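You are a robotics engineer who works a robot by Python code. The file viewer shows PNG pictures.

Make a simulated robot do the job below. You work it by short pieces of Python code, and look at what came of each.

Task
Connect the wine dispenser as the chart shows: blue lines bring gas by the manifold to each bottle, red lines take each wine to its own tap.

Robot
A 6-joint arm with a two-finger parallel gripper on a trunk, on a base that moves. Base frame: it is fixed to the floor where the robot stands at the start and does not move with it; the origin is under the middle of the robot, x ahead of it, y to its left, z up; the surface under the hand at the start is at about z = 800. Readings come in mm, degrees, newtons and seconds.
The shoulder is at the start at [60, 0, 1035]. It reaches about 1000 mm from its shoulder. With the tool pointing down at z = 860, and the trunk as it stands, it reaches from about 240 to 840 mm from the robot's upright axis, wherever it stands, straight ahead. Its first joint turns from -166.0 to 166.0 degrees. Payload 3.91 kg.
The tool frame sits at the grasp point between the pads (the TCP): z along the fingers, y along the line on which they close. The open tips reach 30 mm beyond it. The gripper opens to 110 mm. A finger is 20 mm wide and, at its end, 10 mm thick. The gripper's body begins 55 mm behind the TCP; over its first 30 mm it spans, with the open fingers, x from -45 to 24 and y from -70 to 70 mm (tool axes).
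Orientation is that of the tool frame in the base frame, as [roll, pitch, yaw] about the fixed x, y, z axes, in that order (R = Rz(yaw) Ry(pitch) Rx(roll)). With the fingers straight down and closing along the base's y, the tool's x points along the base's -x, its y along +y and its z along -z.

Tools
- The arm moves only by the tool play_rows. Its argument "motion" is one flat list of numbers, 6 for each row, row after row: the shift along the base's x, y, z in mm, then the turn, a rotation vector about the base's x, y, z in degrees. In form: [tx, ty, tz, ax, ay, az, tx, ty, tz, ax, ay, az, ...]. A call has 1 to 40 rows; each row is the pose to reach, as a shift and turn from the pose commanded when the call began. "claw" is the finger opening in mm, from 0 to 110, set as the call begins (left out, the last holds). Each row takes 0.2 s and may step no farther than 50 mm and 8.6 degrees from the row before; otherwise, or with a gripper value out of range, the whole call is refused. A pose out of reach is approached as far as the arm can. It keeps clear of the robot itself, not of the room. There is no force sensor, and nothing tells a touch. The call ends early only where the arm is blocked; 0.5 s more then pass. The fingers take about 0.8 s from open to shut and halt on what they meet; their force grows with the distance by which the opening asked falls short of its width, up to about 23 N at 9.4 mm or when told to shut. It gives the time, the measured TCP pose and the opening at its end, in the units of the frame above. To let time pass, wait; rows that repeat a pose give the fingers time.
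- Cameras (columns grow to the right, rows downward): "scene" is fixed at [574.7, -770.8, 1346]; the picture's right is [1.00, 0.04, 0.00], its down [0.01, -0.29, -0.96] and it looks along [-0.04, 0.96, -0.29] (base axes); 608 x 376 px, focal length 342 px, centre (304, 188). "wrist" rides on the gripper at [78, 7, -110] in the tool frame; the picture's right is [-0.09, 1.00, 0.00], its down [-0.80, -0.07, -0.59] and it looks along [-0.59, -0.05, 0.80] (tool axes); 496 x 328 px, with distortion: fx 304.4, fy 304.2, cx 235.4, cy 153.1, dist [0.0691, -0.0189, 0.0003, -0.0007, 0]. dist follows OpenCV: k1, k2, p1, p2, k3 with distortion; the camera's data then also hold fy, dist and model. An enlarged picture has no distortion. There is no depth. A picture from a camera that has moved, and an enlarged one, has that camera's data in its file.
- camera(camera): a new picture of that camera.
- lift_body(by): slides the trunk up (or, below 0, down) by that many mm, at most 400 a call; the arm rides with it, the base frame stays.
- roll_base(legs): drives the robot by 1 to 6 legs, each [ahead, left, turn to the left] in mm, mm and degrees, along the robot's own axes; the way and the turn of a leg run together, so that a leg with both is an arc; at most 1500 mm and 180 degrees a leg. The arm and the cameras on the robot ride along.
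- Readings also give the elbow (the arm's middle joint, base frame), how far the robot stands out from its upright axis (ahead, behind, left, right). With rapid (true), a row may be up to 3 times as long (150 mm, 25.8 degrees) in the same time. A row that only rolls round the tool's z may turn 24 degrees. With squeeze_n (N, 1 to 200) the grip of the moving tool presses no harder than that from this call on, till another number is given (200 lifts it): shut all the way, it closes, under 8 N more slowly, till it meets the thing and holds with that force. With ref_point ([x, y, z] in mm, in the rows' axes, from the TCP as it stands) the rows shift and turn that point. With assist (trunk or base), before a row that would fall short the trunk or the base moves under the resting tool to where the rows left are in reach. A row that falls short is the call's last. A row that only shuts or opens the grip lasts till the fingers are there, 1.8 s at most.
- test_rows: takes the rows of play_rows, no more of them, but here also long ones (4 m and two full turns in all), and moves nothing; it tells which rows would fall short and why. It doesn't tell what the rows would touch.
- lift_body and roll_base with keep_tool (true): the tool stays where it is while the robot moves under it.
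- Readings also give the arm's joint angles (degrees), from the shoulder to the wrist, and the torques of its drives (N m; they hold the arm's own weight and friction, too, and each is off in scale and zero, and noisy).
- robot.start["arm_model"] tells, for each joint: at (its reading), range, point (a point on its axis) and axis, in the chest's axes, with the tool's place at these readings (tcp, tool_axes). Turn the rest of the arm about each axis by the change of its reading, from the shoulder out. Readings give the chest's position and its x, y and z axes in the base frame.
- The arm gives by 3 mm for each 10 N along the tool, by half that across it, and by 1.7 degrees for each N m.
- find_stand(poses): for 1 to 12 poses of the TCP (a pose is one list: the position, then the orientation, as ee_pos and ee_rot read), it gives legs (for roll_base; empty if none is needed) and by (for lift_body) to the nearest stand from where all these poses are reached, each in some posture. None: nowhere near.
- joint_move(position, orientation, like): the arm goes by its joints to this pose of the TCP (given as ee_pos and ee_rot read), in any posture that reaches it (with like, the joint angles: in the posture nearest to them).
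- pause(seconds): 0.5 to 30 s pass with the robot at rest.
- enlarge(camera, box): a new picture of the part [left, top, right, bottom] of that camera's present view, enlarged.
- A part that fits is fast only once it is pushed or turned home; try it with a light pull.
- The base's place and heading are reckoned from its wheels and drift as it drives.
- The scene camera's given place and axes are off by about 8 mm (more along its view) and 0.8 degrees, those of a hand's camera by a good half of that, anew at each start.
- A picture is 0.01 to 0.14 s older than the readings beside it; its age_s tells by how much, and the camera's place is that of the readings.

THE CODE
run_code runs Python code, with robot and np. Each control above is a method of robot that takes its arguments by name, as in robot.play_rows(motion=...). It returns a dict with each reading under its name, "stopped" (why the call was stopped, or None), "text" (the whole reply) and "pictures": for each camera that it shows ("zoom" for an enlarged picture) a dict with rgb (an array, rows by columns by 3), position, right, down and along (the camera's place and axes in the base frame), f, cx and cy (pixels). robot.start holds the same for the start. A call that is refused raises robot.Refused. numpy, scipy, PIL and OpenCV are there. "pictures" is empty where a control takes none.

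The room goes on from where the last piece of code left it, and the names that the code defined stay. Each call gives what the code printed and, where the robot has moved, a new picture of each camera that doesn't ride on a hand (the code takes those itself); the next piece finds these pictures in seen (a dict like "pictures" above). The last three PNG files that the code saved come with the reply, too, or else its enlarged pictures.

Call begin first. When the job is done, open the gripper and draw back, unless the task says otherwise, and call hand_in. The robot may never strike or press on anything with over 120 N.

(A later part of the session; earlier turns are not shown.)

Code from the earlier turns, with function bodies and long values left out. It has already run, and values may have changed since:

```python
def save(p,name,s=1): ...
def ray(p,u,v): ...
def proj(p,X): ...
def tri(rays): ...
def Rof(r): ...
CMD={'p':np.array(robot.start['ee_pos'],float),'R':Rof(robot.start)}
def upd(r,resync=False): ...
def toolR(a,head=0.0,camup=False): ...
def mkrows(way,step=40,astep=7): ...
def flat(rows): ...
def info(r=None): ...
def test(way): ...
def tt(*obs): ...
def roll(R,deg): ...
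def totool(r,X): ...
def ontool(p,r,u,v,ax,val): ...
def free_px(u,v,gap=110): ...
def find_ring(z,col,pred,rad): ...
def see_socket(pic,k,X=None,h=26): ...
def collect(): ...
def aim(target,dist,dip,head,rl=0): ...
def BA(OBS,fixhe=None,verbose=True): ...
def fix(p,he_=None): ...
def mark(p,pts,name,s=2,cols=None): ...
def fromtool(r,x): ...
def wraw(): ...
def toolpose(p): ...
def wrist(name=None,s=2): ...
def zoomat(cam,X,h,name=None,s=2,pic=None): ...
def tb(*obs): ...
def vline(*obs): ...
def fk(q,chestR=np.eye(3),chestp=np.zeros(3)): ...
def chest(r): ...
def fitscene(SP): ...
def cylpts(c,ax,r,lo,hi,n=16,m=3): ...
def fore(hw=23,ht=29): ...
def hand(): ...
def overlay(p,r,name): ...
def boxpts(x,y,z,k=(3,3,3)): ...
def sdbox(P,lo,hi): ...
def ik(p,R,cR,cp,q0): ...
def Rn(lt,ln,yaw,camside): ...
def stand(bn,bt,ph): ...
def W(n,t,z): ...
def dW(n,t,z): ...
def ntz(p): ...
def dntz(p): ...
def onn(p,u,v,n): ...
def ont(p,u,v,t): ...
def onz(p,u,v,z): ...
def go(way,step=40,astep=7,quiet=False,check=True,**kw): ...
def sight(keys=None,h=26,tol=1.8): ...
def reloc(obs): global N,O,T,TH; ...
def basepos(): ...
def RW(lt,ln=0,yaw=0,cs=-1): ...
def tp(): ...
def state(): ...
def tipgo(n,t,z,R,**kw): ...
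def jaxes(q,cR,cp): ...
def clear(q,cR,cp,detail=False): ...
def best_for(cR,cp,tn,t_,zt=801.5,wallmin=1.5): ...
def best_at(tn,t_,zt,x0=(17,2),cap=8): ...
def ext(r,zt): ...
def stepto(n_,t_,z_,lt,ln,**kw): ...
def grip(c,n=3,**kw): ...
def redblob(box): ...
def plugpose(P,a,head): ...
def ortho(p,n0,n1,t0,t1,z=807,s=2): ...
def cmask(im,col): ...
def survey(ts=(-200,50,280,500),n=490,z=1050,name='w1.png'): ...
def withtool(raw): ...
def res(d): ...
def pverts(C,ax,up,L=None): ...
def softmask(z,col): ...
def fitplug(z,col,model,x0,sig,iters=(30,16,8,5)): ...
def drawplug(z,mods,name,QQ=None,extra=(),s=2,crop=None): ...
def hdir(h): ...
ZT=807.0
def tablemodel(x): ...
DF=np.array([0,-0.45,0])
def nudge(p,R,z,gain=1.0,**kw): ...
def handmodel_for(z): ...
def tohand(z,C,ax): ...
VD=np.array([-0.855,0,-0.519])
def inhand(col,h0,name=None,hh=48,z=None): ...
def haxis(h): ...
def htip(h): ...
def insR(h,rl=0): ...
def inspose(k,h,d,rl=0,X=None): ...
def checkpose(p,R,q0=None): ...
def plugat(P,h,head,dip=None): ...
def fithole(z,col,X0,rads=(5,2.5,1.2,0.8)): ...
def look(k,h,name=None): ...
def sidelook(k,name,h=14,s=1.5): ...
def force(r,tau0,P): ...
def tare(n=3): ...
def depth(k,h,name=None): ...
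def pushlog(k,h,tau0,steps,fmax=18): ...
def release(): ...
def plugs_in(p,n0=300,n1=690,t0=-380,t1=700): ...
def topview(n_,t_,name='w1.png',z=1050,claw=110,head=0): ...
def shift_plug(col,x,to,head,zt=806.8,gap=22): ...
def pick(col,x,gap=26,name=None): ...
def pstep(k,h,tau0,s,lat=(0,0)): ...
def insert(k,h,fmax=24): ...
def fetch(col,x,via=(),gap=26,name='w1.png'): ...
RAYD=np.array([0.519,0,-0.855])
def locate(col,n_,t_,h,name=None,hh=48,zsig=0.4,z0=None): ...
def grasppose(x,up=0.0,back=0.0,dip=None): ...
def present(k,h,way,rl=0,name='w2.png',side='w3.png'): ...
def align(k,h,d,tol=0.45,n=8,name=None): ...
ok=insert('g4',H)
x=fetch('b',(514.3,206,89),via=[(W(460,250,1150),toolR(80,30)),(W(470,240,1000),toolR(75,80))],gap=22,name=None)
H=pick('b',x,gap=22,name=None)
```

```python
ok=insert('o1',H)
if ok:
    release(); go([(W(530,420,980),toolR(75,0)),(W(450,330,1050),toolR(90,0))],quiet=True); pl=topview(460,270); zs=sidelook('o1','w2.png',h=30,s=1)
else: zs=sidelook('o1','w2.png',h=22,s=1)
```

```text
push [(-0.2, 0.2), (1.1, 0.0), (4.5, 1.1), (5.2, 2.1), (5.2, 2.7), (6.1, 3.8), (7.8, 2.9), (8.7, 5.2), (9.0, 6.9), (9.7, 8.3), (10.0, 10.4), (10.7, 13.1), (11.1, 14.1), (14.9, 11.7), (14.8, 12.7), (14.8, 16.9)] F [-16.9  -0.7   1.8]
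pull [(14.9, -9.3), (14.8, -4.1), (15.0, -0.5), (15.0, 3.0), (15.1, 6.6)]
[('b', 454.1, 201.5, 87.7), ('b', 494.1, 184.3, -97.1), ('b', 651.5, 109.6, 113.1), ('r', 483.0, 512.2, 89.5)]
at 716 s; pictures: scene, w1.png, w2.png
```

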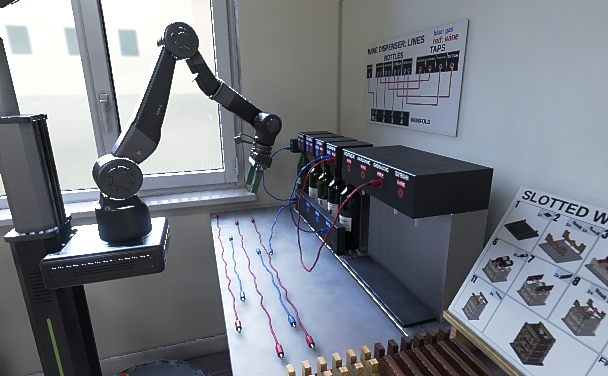

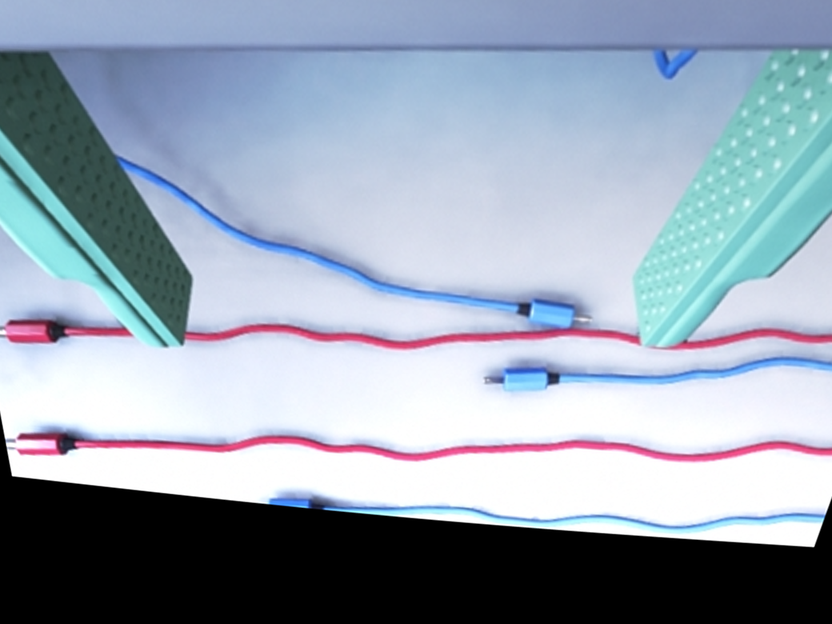

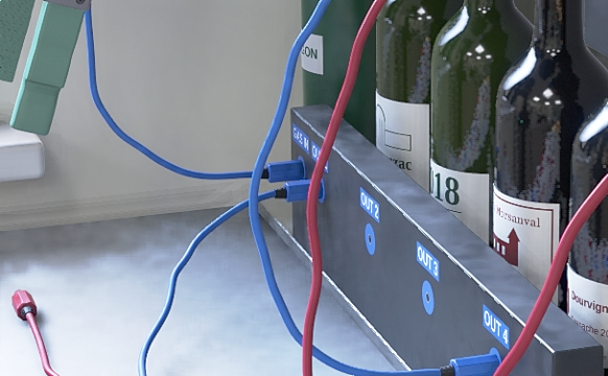

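```python
x=np.array([494.1,184.3,-97.1,807])
go([(W(470,220,980),toolR(90,-50)),grasppose(x,35,dip=89)],claw=22,quiet=True)
y=shift_plug('b',x,(535,228),-90,zt=807.2)
go(grasppose(y,25),quiet=True); x,q,z=locate('b',*y[:3],name='w1.png',hh=70); print(x,q)
H=pick('b',x,name=None)
e=present('g1',H,[plugat((545,300,910),H,-80),plugat((570,400,1050),H,-45),plugat((612,475,1135),H,-8)])
```

```text
gap 12.8 [498.  186.3 836.7]
[536.1 228.3 -74.5 808. ] (60, 0.15, 821.8)
pick err [-0.6 -3.3 -0.3] (78, 0.04, 807.5) [536.1 225.9 -74.  807.6]
gap 13.0 before [-3.8 -1.1 29.  70.4  2.8] held [-4.  -0.4 28.9 70.4  0. ] (65, 0.08)
clear [-36.  47.   0.  52. -13.  65.  39.] 0.0 [(15.3, ('grip', 'heads')), (73.6, ('grip', 'reg')), (83.3, ('hand', 'heads'))]
shift in hand [-0.1 -0.4 -0.1] (98, 0.11)
align [[26.9, -0.6, 2.6], [13.3, -0.9, -2.6], [11.4, -0.8, 0.6]] r 3.22 72
align [[11.4, -0.8, 0.6], [3.7, 1.2, -0.5], [3.6, -0.5, -0.5], [3.7, 0.6, -0.2], [3.4, 0.8, -0.2], [2.9, -0.1, 0.1]] r 3.24 53
at 745 s; pictures: scene, w1.png, w2.png, w3.png
```

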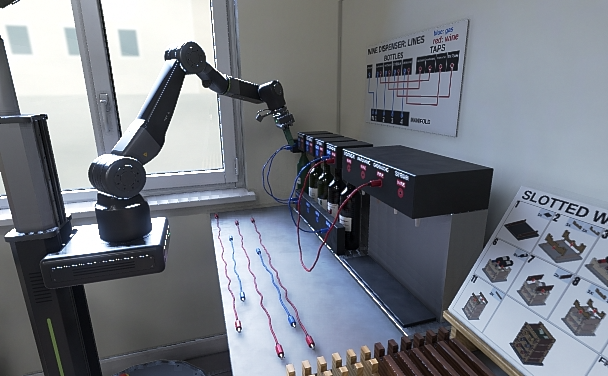

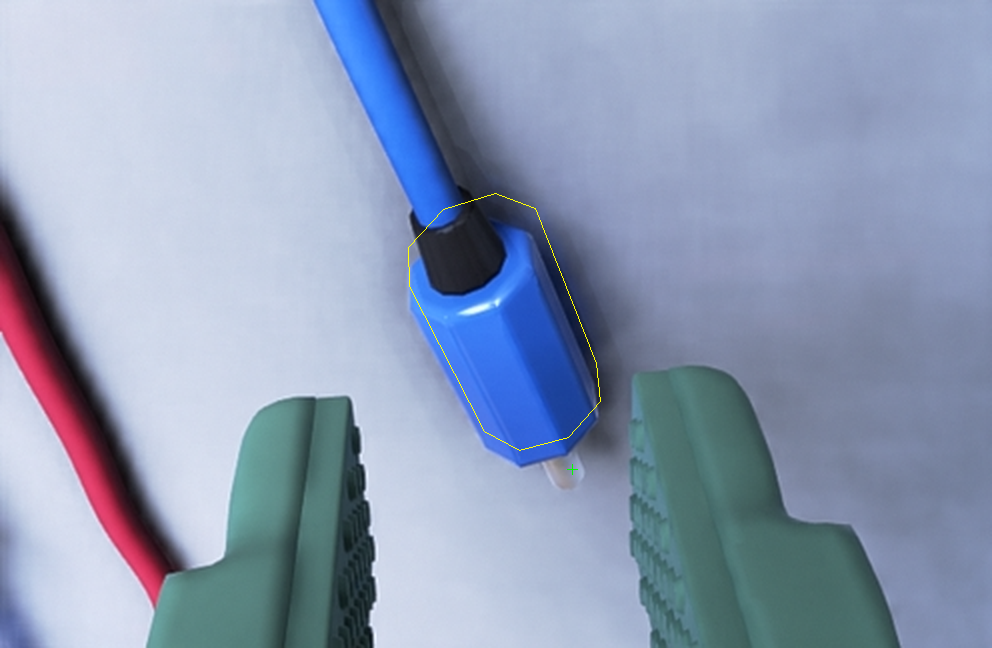

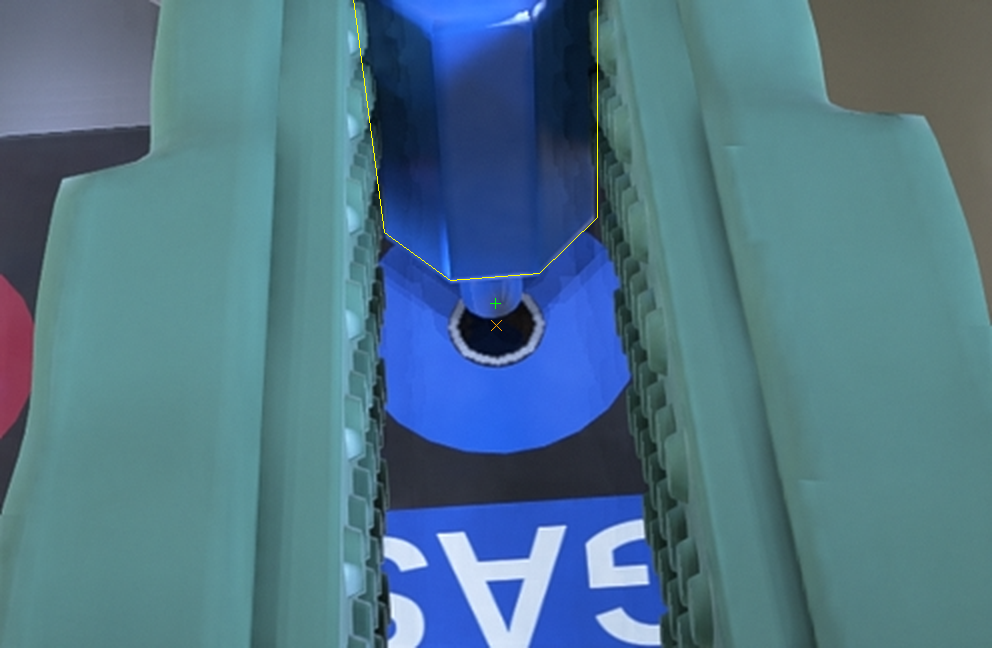

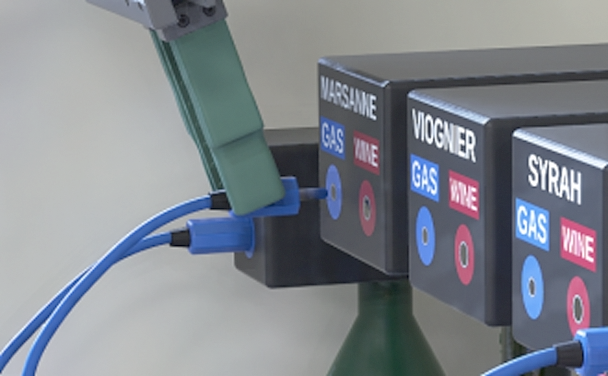

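```python
ok=insert('g1',H)
if ok:
    release(); go([(W(500,430,1230),toolR(75,0))],quiet=True); zs=sidelook('g1','w2.png',h=30,s=1)
    x=fetch('b',(454.1,201.5,88),via=[(W(430,280,1120),toolR(80,30)),(W(430,240,1000),toolR(75,80))],gap=22,name='w1.png')
else: zs=sidelook('g1','w2.png',h=22,s=1)
```

```text
push [(-0.6, 0.0), (0.2, -0.0), (2.9, 1.4), (3.8, 2.4), (5.0, 3.8), (5.3, 4.5), (7.6, 4.1), (7.8, 5.0), (8.3, 6.5), (8.8, 9.0), (9.5, 11.0), (10.3, 13.2), (12.9, 9.7), (14.0, 9.9), (14.1, 14.4), (14.1, 17.2)] F [-17.2  -1.5  -0.5]
pull [(14.1, -10.2), (14.2, -8.0), (14.2, -1.9), (14.3, 1.3), (14.3, 7.2)]
pose check [   1.   58.    0.   98.   42.   31. -127.] 0.0 [(174.8, ('fore', 'heads')), (187.6, ('grip', 'manif')), (193.3, ('grip', 'plate'))]
[455.5 201.7  91.6 807.3] (72, 0.06, 806.2)
at 767 s; pictures: scene, w2.png, w1.png
```

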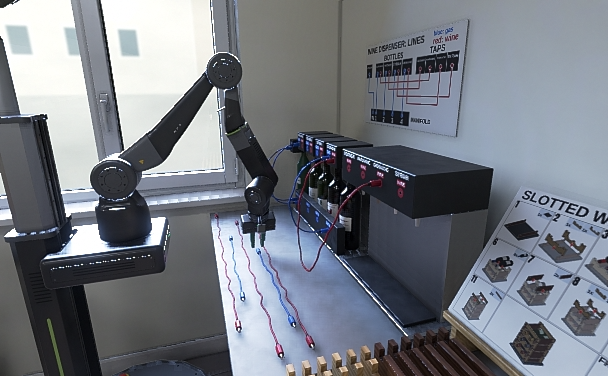

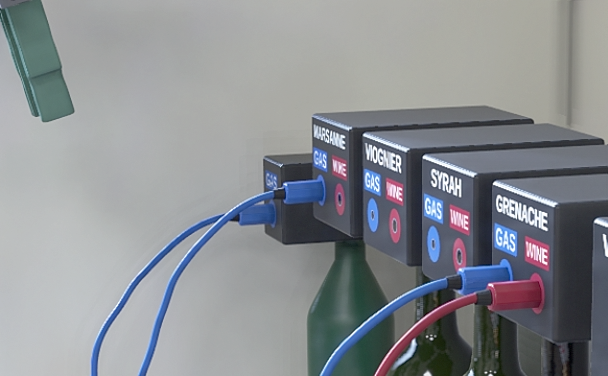

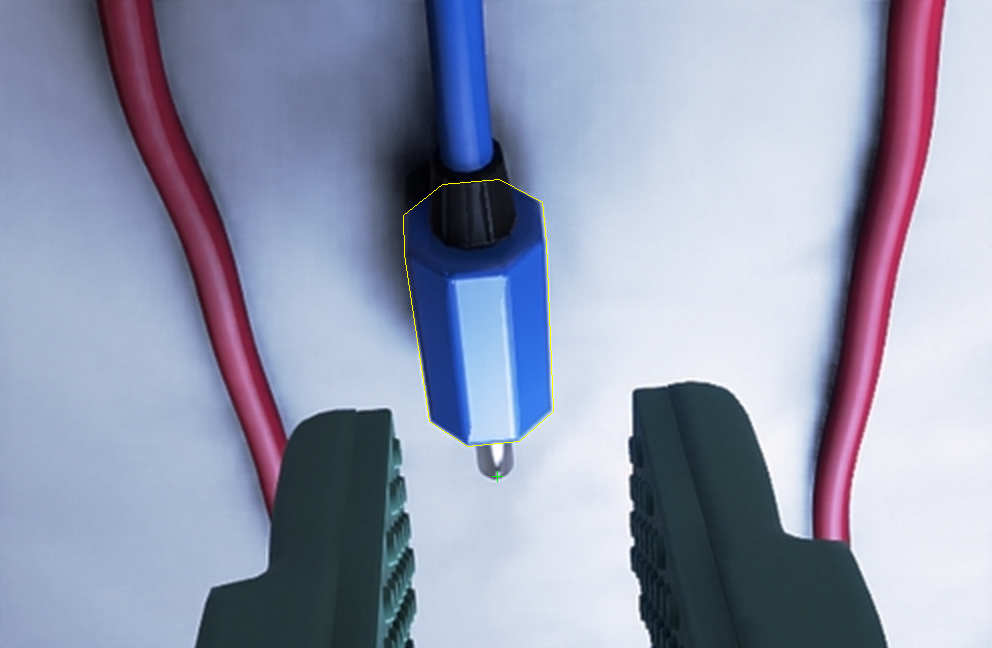

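```python
H=pick('b',x,gap=22,name=None)
e=present('o2',H,[plugat((465,270,860),H,85),plugat((525,350,880),H,45),plugat((610,378,882),H,5)],rl=12)
```

```text
pick err [-0.4  0.9 -0.2] (105, 0.06, 805.2) [454.8 199.3  91.4 807.1]
gap 12.8 before [-1.6 -0.1 28.2 70.  -0.2] held [-2.4 -0.7 27.7 70.   0. ] (74, 0.16)
clear [-22.  61.   0.  73.   7.  24.  18.] 0.0 [(14.6, ('grip', 'manif')), (36.5, ('grip', 'bottles')), (49.5, ('hand', 'heads'))]
shift in hand [-0.2  0.2 -0.1] (100, 0.13)
align [[28.5, -2.7, -0.0], [11.0, -0.2, 0.9], [11.2, 0.1, -0.3]] r 3.27 72
align [[11.2, 0.1, -0.3], [1.9, 0.0, 0.1]] r 3.16 54
at 779 s; pictures: scene, w2.png, w3.png
```

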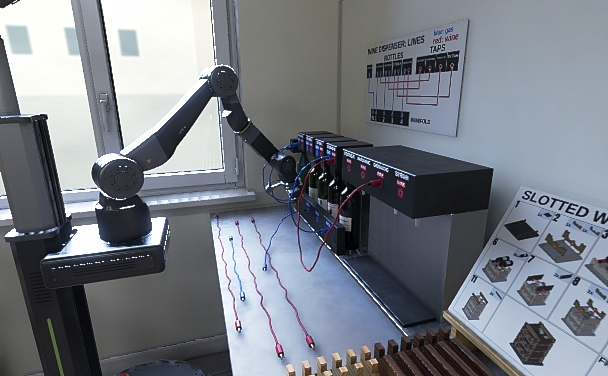

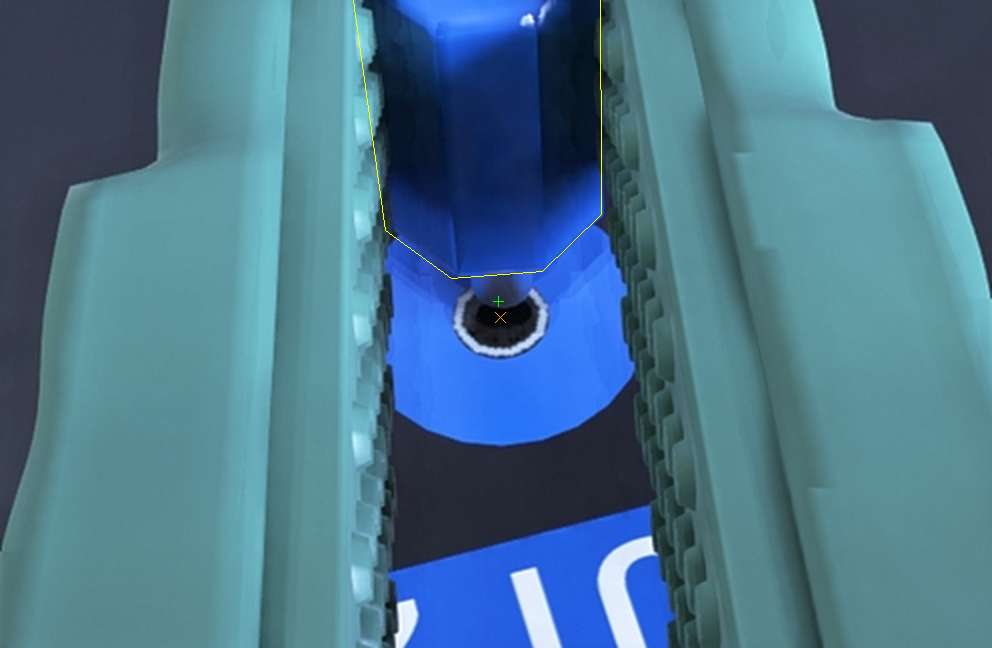

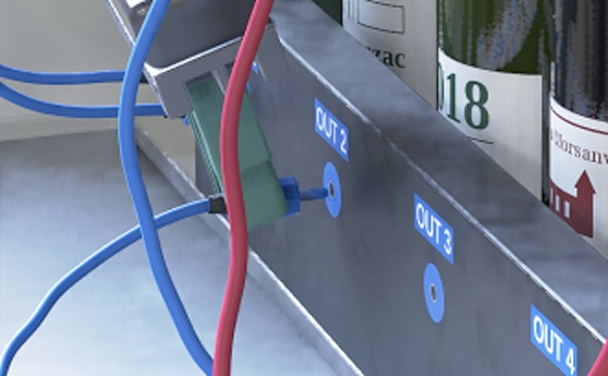

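```python
ok=insert('o2',H)
if ok:
    release(); go([(W(500,350,980),toolR(75,0)),(W(430,250,1050),toolR(90,0))],quiet=True); pl=topview(430,140); zs=sidelook('o2','w2.png',h=30,s=1)
else: zs=sidelook('o2','w2.png',h=22,s=1)
```

```text
[(-0.8, 0.2), (-1.7, 3.9), (-1.7, 5.4), (-1.7, 10.4)]
MISSED [-10.4   0.6   2.5]
at 782 s; pictures: scene, w2.png
```

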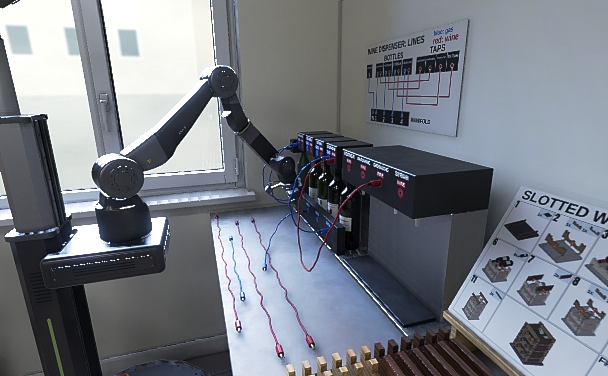

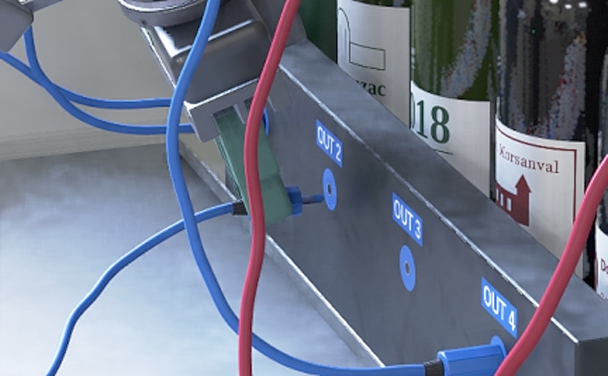

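```python
h1,q,z=inhand('b',H,'w1.png'); print(h1-H,q)
align('o2',H,3.5); align('o2',H,1.8,name='w2.png'); zs=sidelook('o2','w3.png',h=12,s=1)
```

```text
[-0.   0.1 -0.   0.   0. ] (85, 0.15)
align [[5.3, 1.1, 2.0], [4.4, 0.2, -0.0]] r 3.22 60
align [[4.5, 0.2, -0.0], [2.1, -0.2, 0.2]] r 3.18 58
at 784 s; pictures: scene, w1.png, w2.png, w3.png
```

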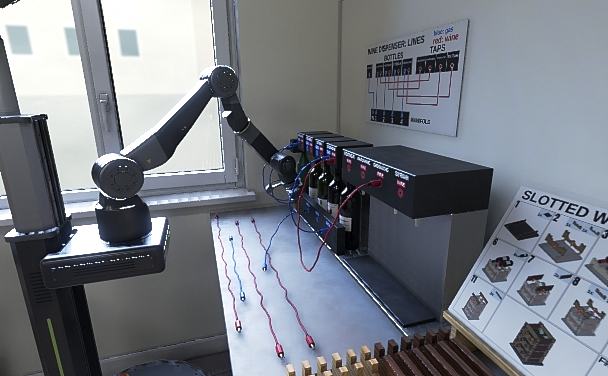

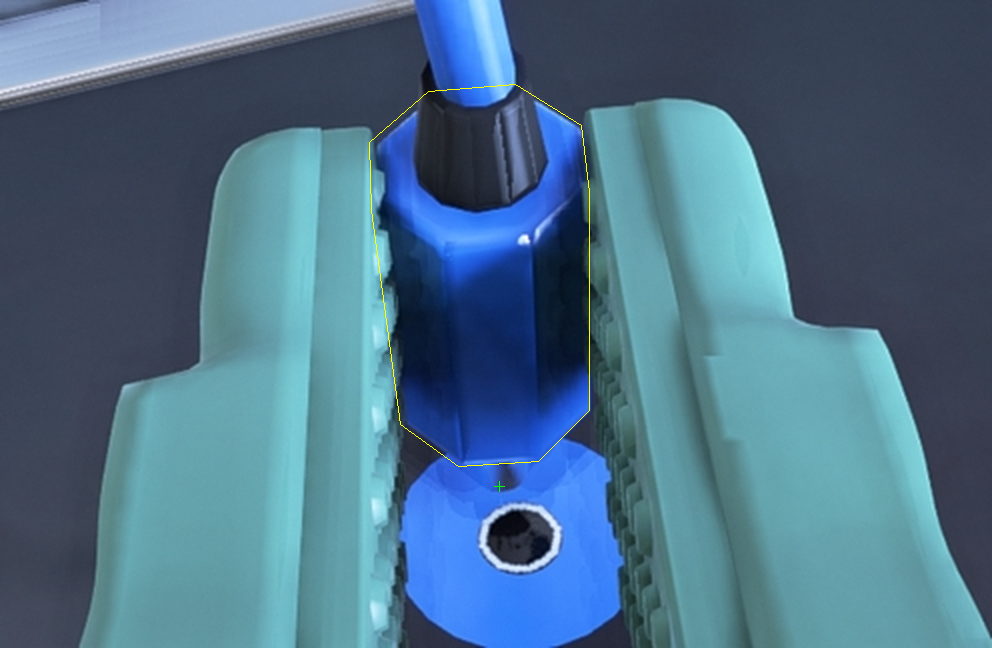

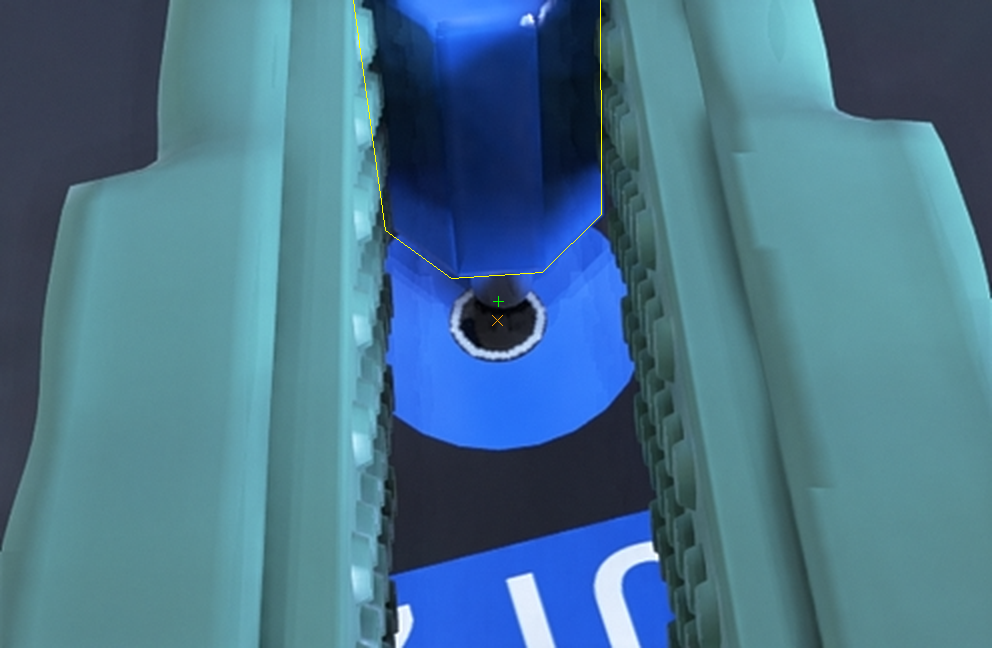

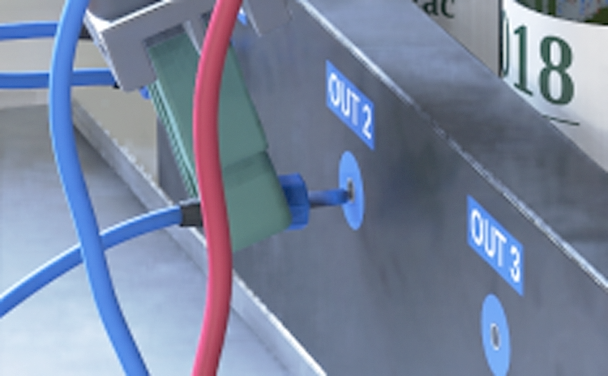

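```python
H=H-np.r_[RAYD*1.8,0,0]
align('o2',H,2); zs=sidelook('o2','w3.png',h=12,s=1)
ok=insert('o2',H)
if ok:
    release(); go([(W(500,350,980),toolR(75,0)),(W(430,250,1050),toolR(90,0))],quiet=True); pl=topview(430,140); zs=sidelook('o2','w2.png',h=30,s=1)
else: zs=sidelook('o2','w2.png',h=22,s=1)
```

```text
align [[0.7, -0.4, 1.3], [2.6, 0.3, -0.1]] r 3.2 52
push [(1.7, -0.1), (3.8, 0.4), (4.3, 0.8), (5.8, 4.0), (7.4, 3.7), (8.3, 5.4), (9.1, 6.2), (9.6, 8.8), (9.8, 9.6), (10.5, 11.5), (11.0, 14.5), (13.6, 10.9), (14.7, 11.6), (14.7, 14.5), (14.7, 17.3)] F [-17.3   0.3   1.8]
pull [(14.8, -11.2), (14.9, -5.6), (14.8, -1.3), (14.9, 2.2), (14.9, 4.5), (15.0, 7.1)]
[('b', 363.2, -65.8, -96.5), ('b', 455.0, 87.4, -107.5)]
at 802 s; pictures: scene, w3.png, w1.png, w2.png
```

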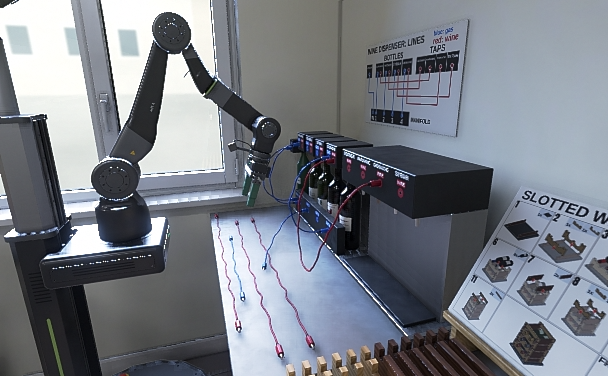

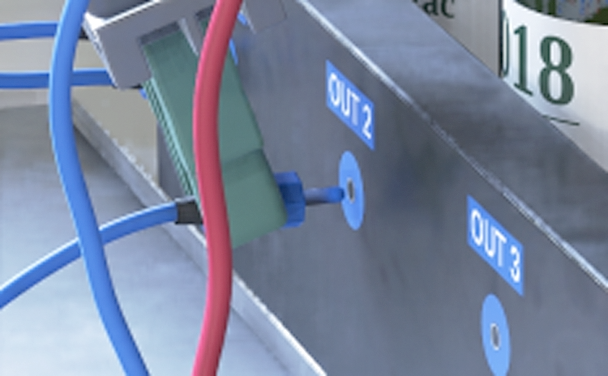

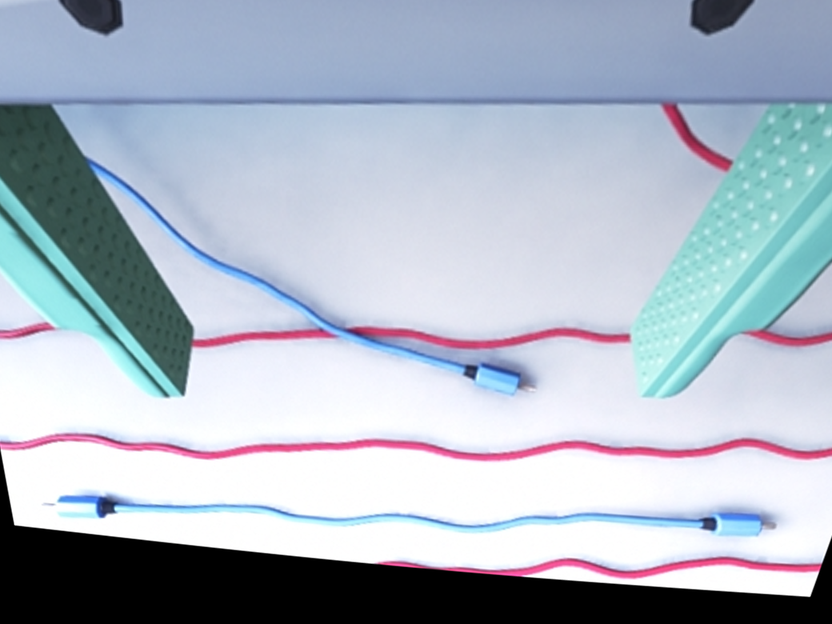

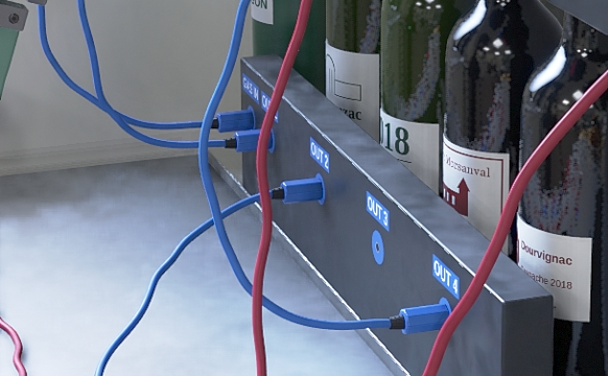

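```python
x=fetch('b',(455,87.4,-107.5),via=[(W(430,140,1000),toolR(85,-60))],gap=19,name=None)
H=pick('b',x,gap=19,name='w1.png')
e=present('g2',H,[plugat((470,180,880),H,-95),plugat((520,290,1030),H,-55),plugat((600,360,1135),H,-10)])
```

```text
pose check [ -5.  61.   0. 106. -43.  28. 153.] 0.0 [(168.1, ('grip', 'manif')), (177.9, ('grip', 'plate')), (181.0, ('hand', 'heads'))]
[ 454.9   90.5 -105.6  807.6] (71, 0.06, 807.5)
pick err [-0.3  0.2 -0.9] (106, 0.09, 807.0) [ 453.9   91.3 -105.3  807.5]
gap 12.8 before [-0.3 -1.1 28.6 69.9  0.4] held [-0.1 -0.5 28.7 69.9  0. ] (72, 0.09)
clear [-26.  41.   0.  62. -10.  58.  30.] 0.0 [(11.8, ('grip', 'heads')), (83.3, ('hand', 'heads')), (117.0, ('grip', 'bottles'))]
shift in hand [-0.6 -0.2 -0.4] (89, 0.14)
align [[26.1, -1.8, 1.8], [12.7, -0.4, 0.1]] r 3.27 72
align [[12.7, -0.4, 0.1], [2.6, 0.8, -0.7], [4.6, -0.7, -1.6], [4.6, -0.6, -1.5], [3.1, 1.0, 0.3], [2.6, -0.3, 1.7], [3.5, -0.7, -0.4], [2.0, 0.3, 0.1]] r 3.17 48
at 825 s; pictures: scene, w1.png, w2.png, w3.png
```

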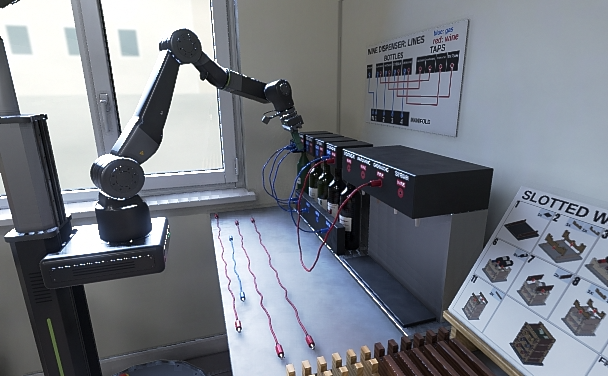

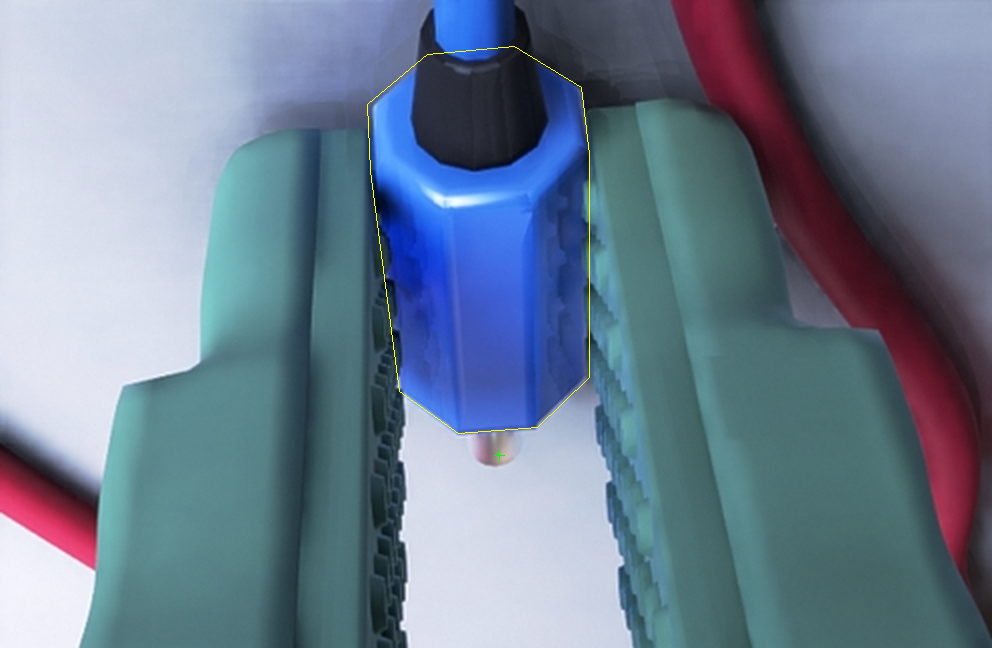

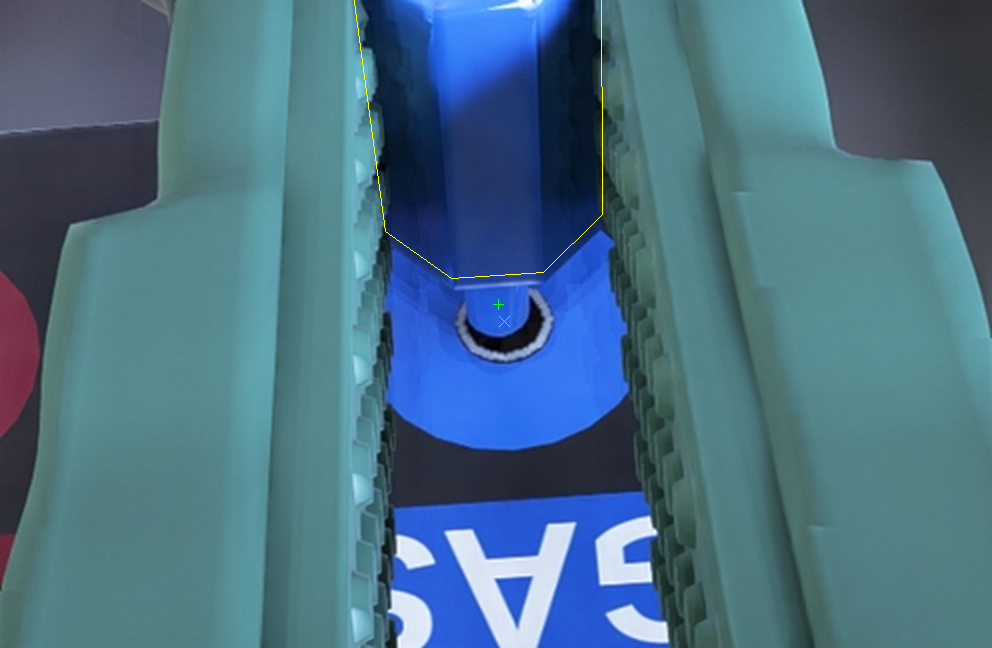

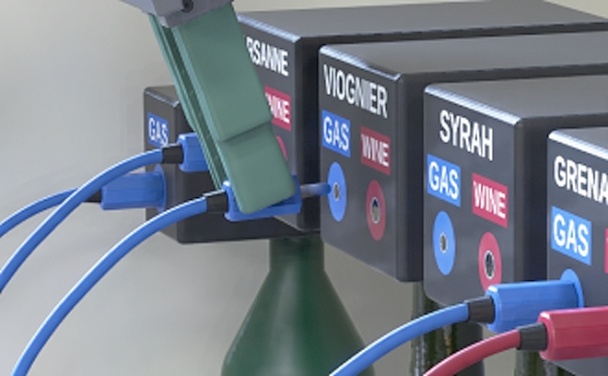

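```python
H=H+np.r_[VD*0.15,3.9,0]
p,R=inspose('g2',H,9); z=wrist(); nudge(p,R,z,step=5,astep=2)
align('g2',H,8,tol=0.7); align('g2',H,2.5,name='w2.png'); zs=sidelook('g2','w3.png',h=12,s=1)
```

```text
align [[9.7, 0.4, 0.3], [8.3, 0.5, -0.3]] r 3.21 72
align [[8.3, 0.5, -0.3], [1.5, 0.3, 0.7], [2.6, 0.5, -0.4], [2.7, 0.3, -0.5], [2.7, 0.3, -0.4]] r 3.19 53
at 828 s; pictures: scene, w2.png, w3.png
```

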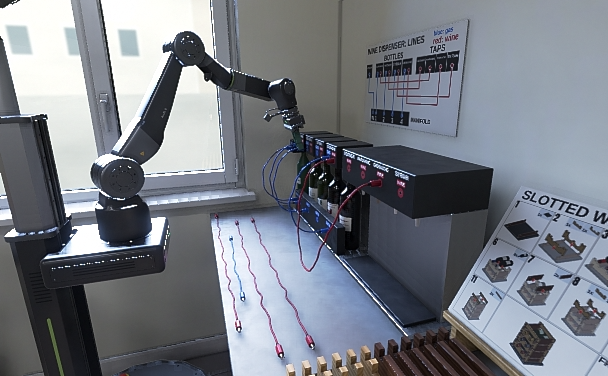

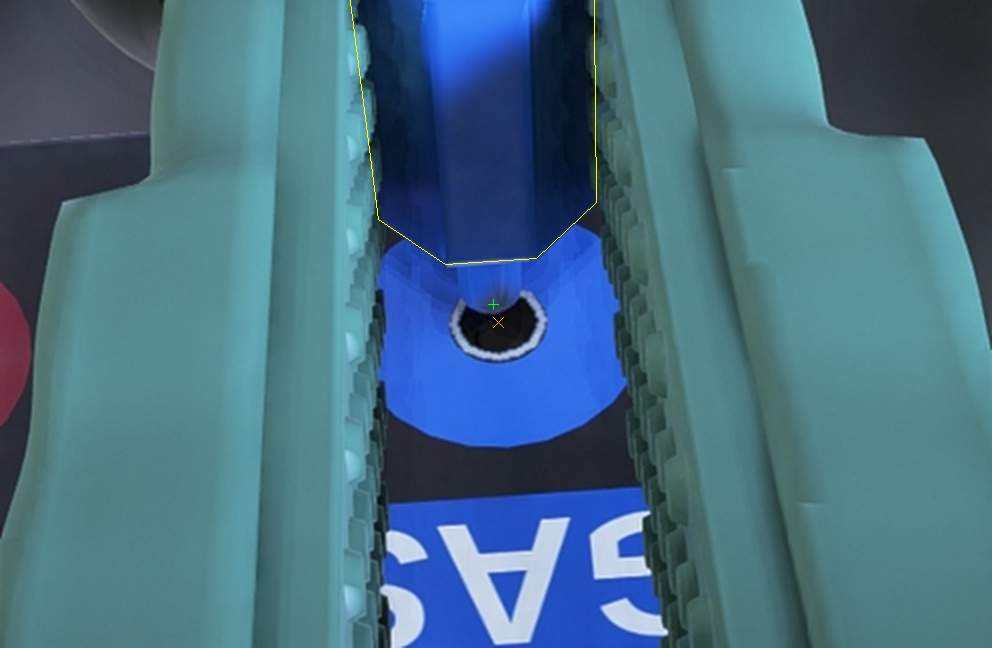

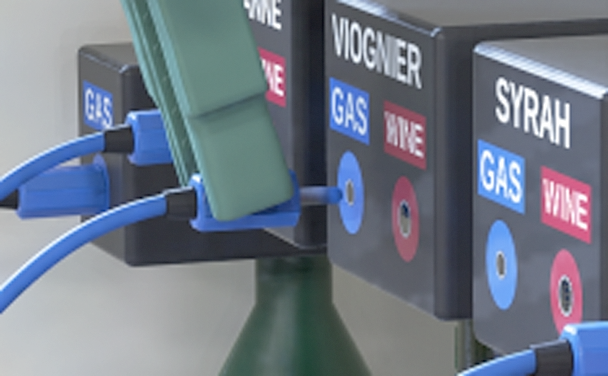

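```python
ok=insert('g2',H)
DIP=76
def grasppose(x,up=0.0,back=0.0,dip=None):
    R=toolR(dip or DIP,x[2]); tip=W(x[0],x[1],ZT-(2.4 if dip else 3.5)+up)-hdir(x[2])*back
    return tip-R@(np.array([0,0,30.])+DF),R
if ok:
    release(); go([(W(500,330,1230),toolR(75,0))],quiet=True); zs=sidelook('g2','w2.png',h=30,s=1)
    go([(W(420,300,1100),toolR(90,0))],quiet=True); pl=topview(380,330)
    for h_,xx in((90,(376,345)),(-96,(363,-66))): print(checkpose(*grasppose([*xx,h_,807])))
else: zs=sidelook('g2','w2.png',h=22,s=1)
```

```text
push [(0.8, -0.2), (3.4, -0.3), (3.8, 0.2), (4.4, 1.0), (4.9, 3.2), (5.8, 4.1), (7.6, 3.7), (8.9, 5.8), (9.5, 7.8), (9.8, 9.8), (10.4, 11.7), (12.6, 10.2), (14.3, 10.3), (14.6, 14.1), (14.6, 15.9)] F [-15.9  -1.4   0.1]
pull [(14.7, -8.0), (14.7, -5.4), (14.8, 1.7), (14.7, 7.3)]
[]
(array([ -26.,   56.,    0.,  107.,   49.,   17., -111.]), np.float64(0.0), [(264.3, ('fore', 'heads')), (265.4, ('grip', 'manif')), (267.1, ('grip', 'plate'))])
(array([  33.,   58.,    0.,  119., -106.,   13.,  169.]), np.float64(0.0), [(274.7, ('grip', 'plate')), (289.2, ('grip', 'manif')), (289.2, ('hand', 'tower'))])
at 844 s; pictures: scene, w2.png, w1.png
```

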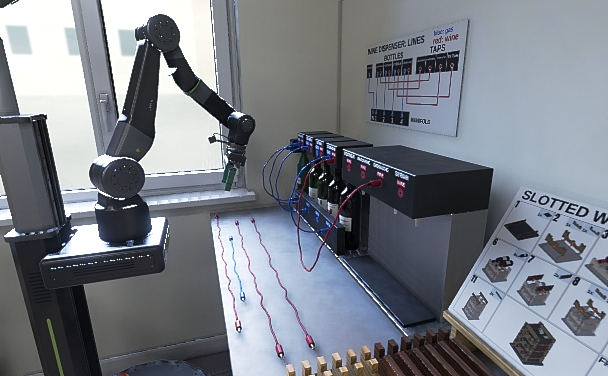

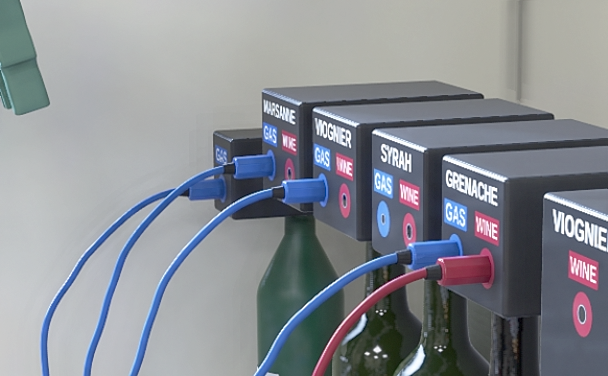

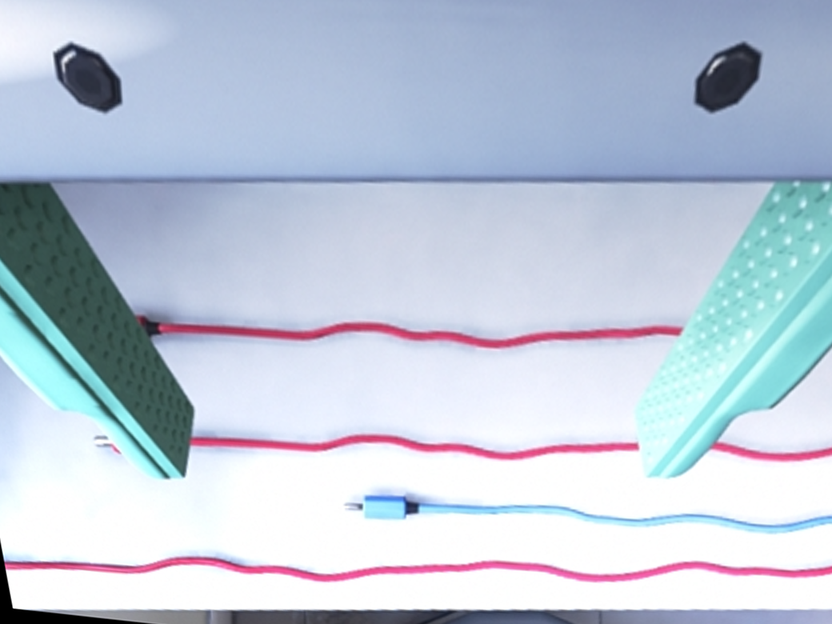

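```python
x=fetch('b',(373,349,90),via=[(W(390,340,990),toolR(85,50))],gap=24,name=None)
H=pick('b',x,gap=24,name='w1.png')
e=present('o3',H,[plugat((420,345,865),H,70),plugat((500,300,880),H,25),plugat((600,264,882),H,0)],rl=10)
```

```text
pose check [ -27.   56.    0.  107.   50.   16. -111.] 0.0 [(267.4, ('fore', 'heads')), (268.4, ('grip', 'manif')), (270.0, ('grip', 'plate'))]
[372.9 349.7  88.4 807.5] (71, 0.04, 807.0)
pick err [-0.6  0.6 -0.5] (110, 0.06, 806.8) [371.8 349.   88.6 807.4]
gap 12.9 before [-1.5  0.1 27.2 76.3 -0.1] held [-1.1 -0.4 27.4 76.3  0. ] (84, 0.09)
clear [-11.  60.   0.  71.  12.  34.   3.] 0.0 [(10.1, ('grip', 'manif')), (25.2, ('grip', 'bottles')), (30.4, ('hand', 'heads'))]
shift in hand [-0.2 -0.3 -0.1] (85, 0.18)
align [[27.7, -2.4, -1.3], [12.7, 1.3, 2.5], [13.3, -0.2, 0.7]] r 3.27 72
align [[13.3, -0.2, 0.7], [2.7, -0.2, -1.2], [3.3, 0.4, -0.9], [1.1, -0.1, 1.0], [2.5, 0.5, 0.2], [4.5, -0.2, 0.0]] r 3.23 72
at 863 s; pictures: scene, w1.png, w2.png, w3.png
```

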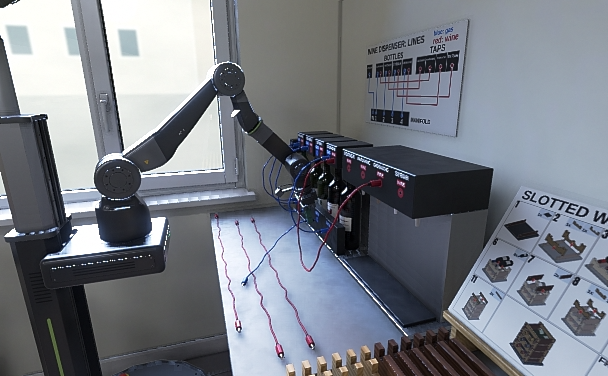

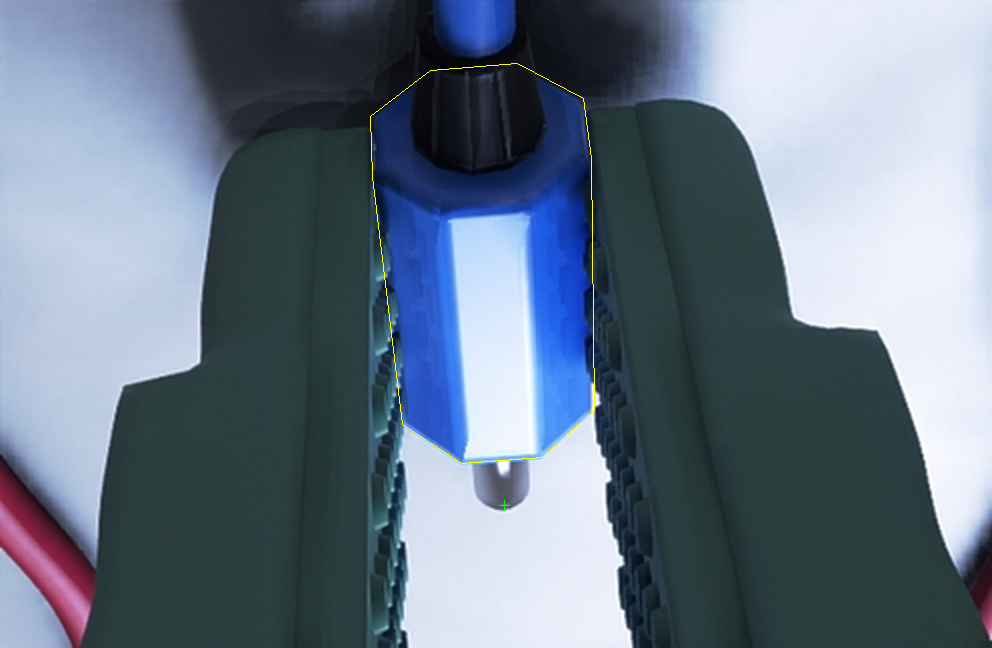

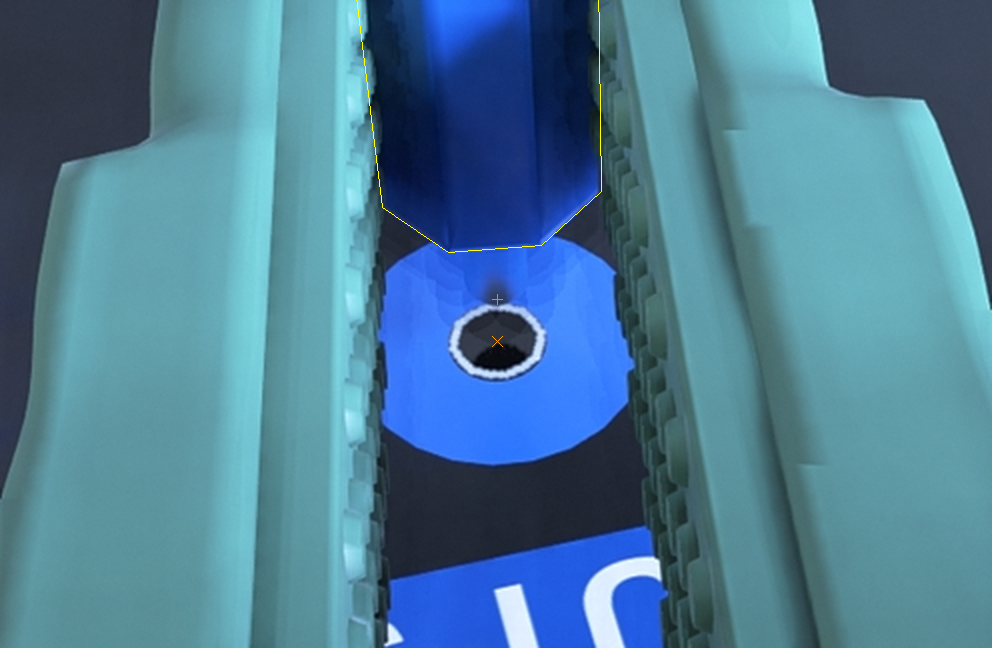

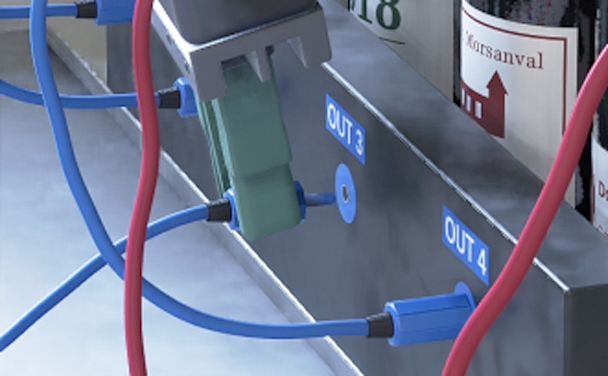

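```python
H=H-np.r_[RAYD*1.1,0,0]
align('o3',H,2.2)
ok=insert('o3',H)
if ok:
    release(); go([(W(490,250,980),toolR(76,0)),(W(410,180,1050),toolR(90,0))],quiet=True); pl=topview(400,100); zs=sidelook('o3','w2.png',h=30,s=1)
else: zs=sidelook('o3','w2.png',h=22,s=1)
```

```text
align [[3.8, -0.4, 0.8], [2.5, 0.1, 0.2]] r 3.18 56
push [(0.5, -0.2), (0.9, -0.0), (3.2, 0.9), (4.6, 1.8), (5.4, 3.7), (7.4, 3.7), (8.2, 3.6), (8.6, 6.2), (9.3, 8.3), (9.3, 8.6), (10.1, 11.3), (10.6, 14.0), (14.1, 10.7), (14.5, 13.1), (14.5, 14.2), (14.5, 19.2)] F [-19.2  -0.8   1.9]
pull [(14.5, -11.3), (14.6, -5.3), (14.6, -1.7), (14.7, 5.5)]
[]
at 882 s; pictures: scene, w1.png, w2.png
```

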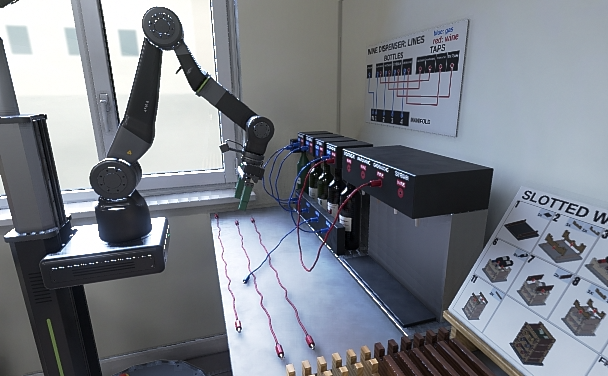

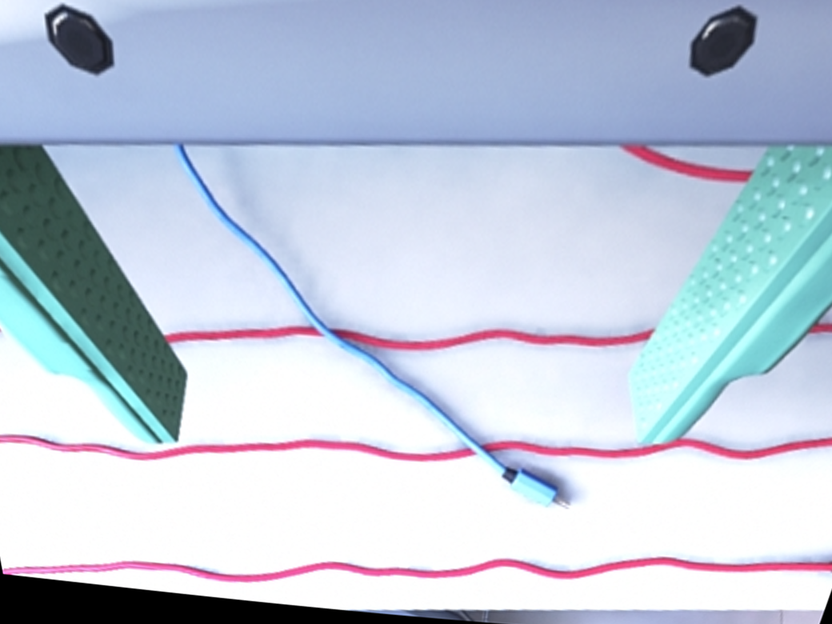

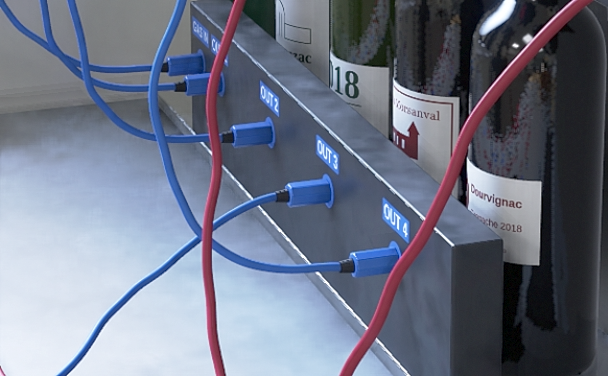

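```python
x=np.array([385.6,26,-121,807])
for up in (0,70): print(checkpose(*grasppose(x,up),q0=[10,58,0,110,-40,28,150]))
test([(W(400,80,1000),toolR(88,-60)),grasppose(x,70),grasppose(x,0)])
```

```text
(array([  9.,  58.,   0., 116., -51.,  17., 161.]), np.float64(0.0), [(223.3, ('grip', 'manif')), (236.0, ('grip', 'plate')), (239.3, ('hand', 'tower'))])
(array([  7.,  47.,   0., 115., -30.,  27., 142.]), np.float64(0.0), [(233.4, ('grip', 'manif')), (235.9, ('hand', 'tower')), (237.0, ('hand', 'heads'))])
every row is in reach
at 882 s; pictures: scene
```

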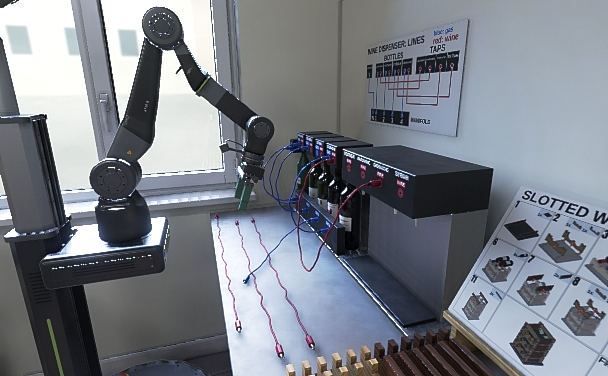

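```python
x=fetch('b',x,via=[(W(400,80,1000),toolR(88,-60))],gap=19,name='w1.png')
```

```text
pose check [  9.  58.   0. 116. -51.  17. 161.] 0.0 [(223.3, ('grip', 'manif')), (236.0, ('grip', 'plate')), (239.3, ('hand', 'tower'))]
[ 384.1   22.9 -133.4  807. ] (41, 0.48, 769.2)
at 889 s; pictures: scene, w1.png
```

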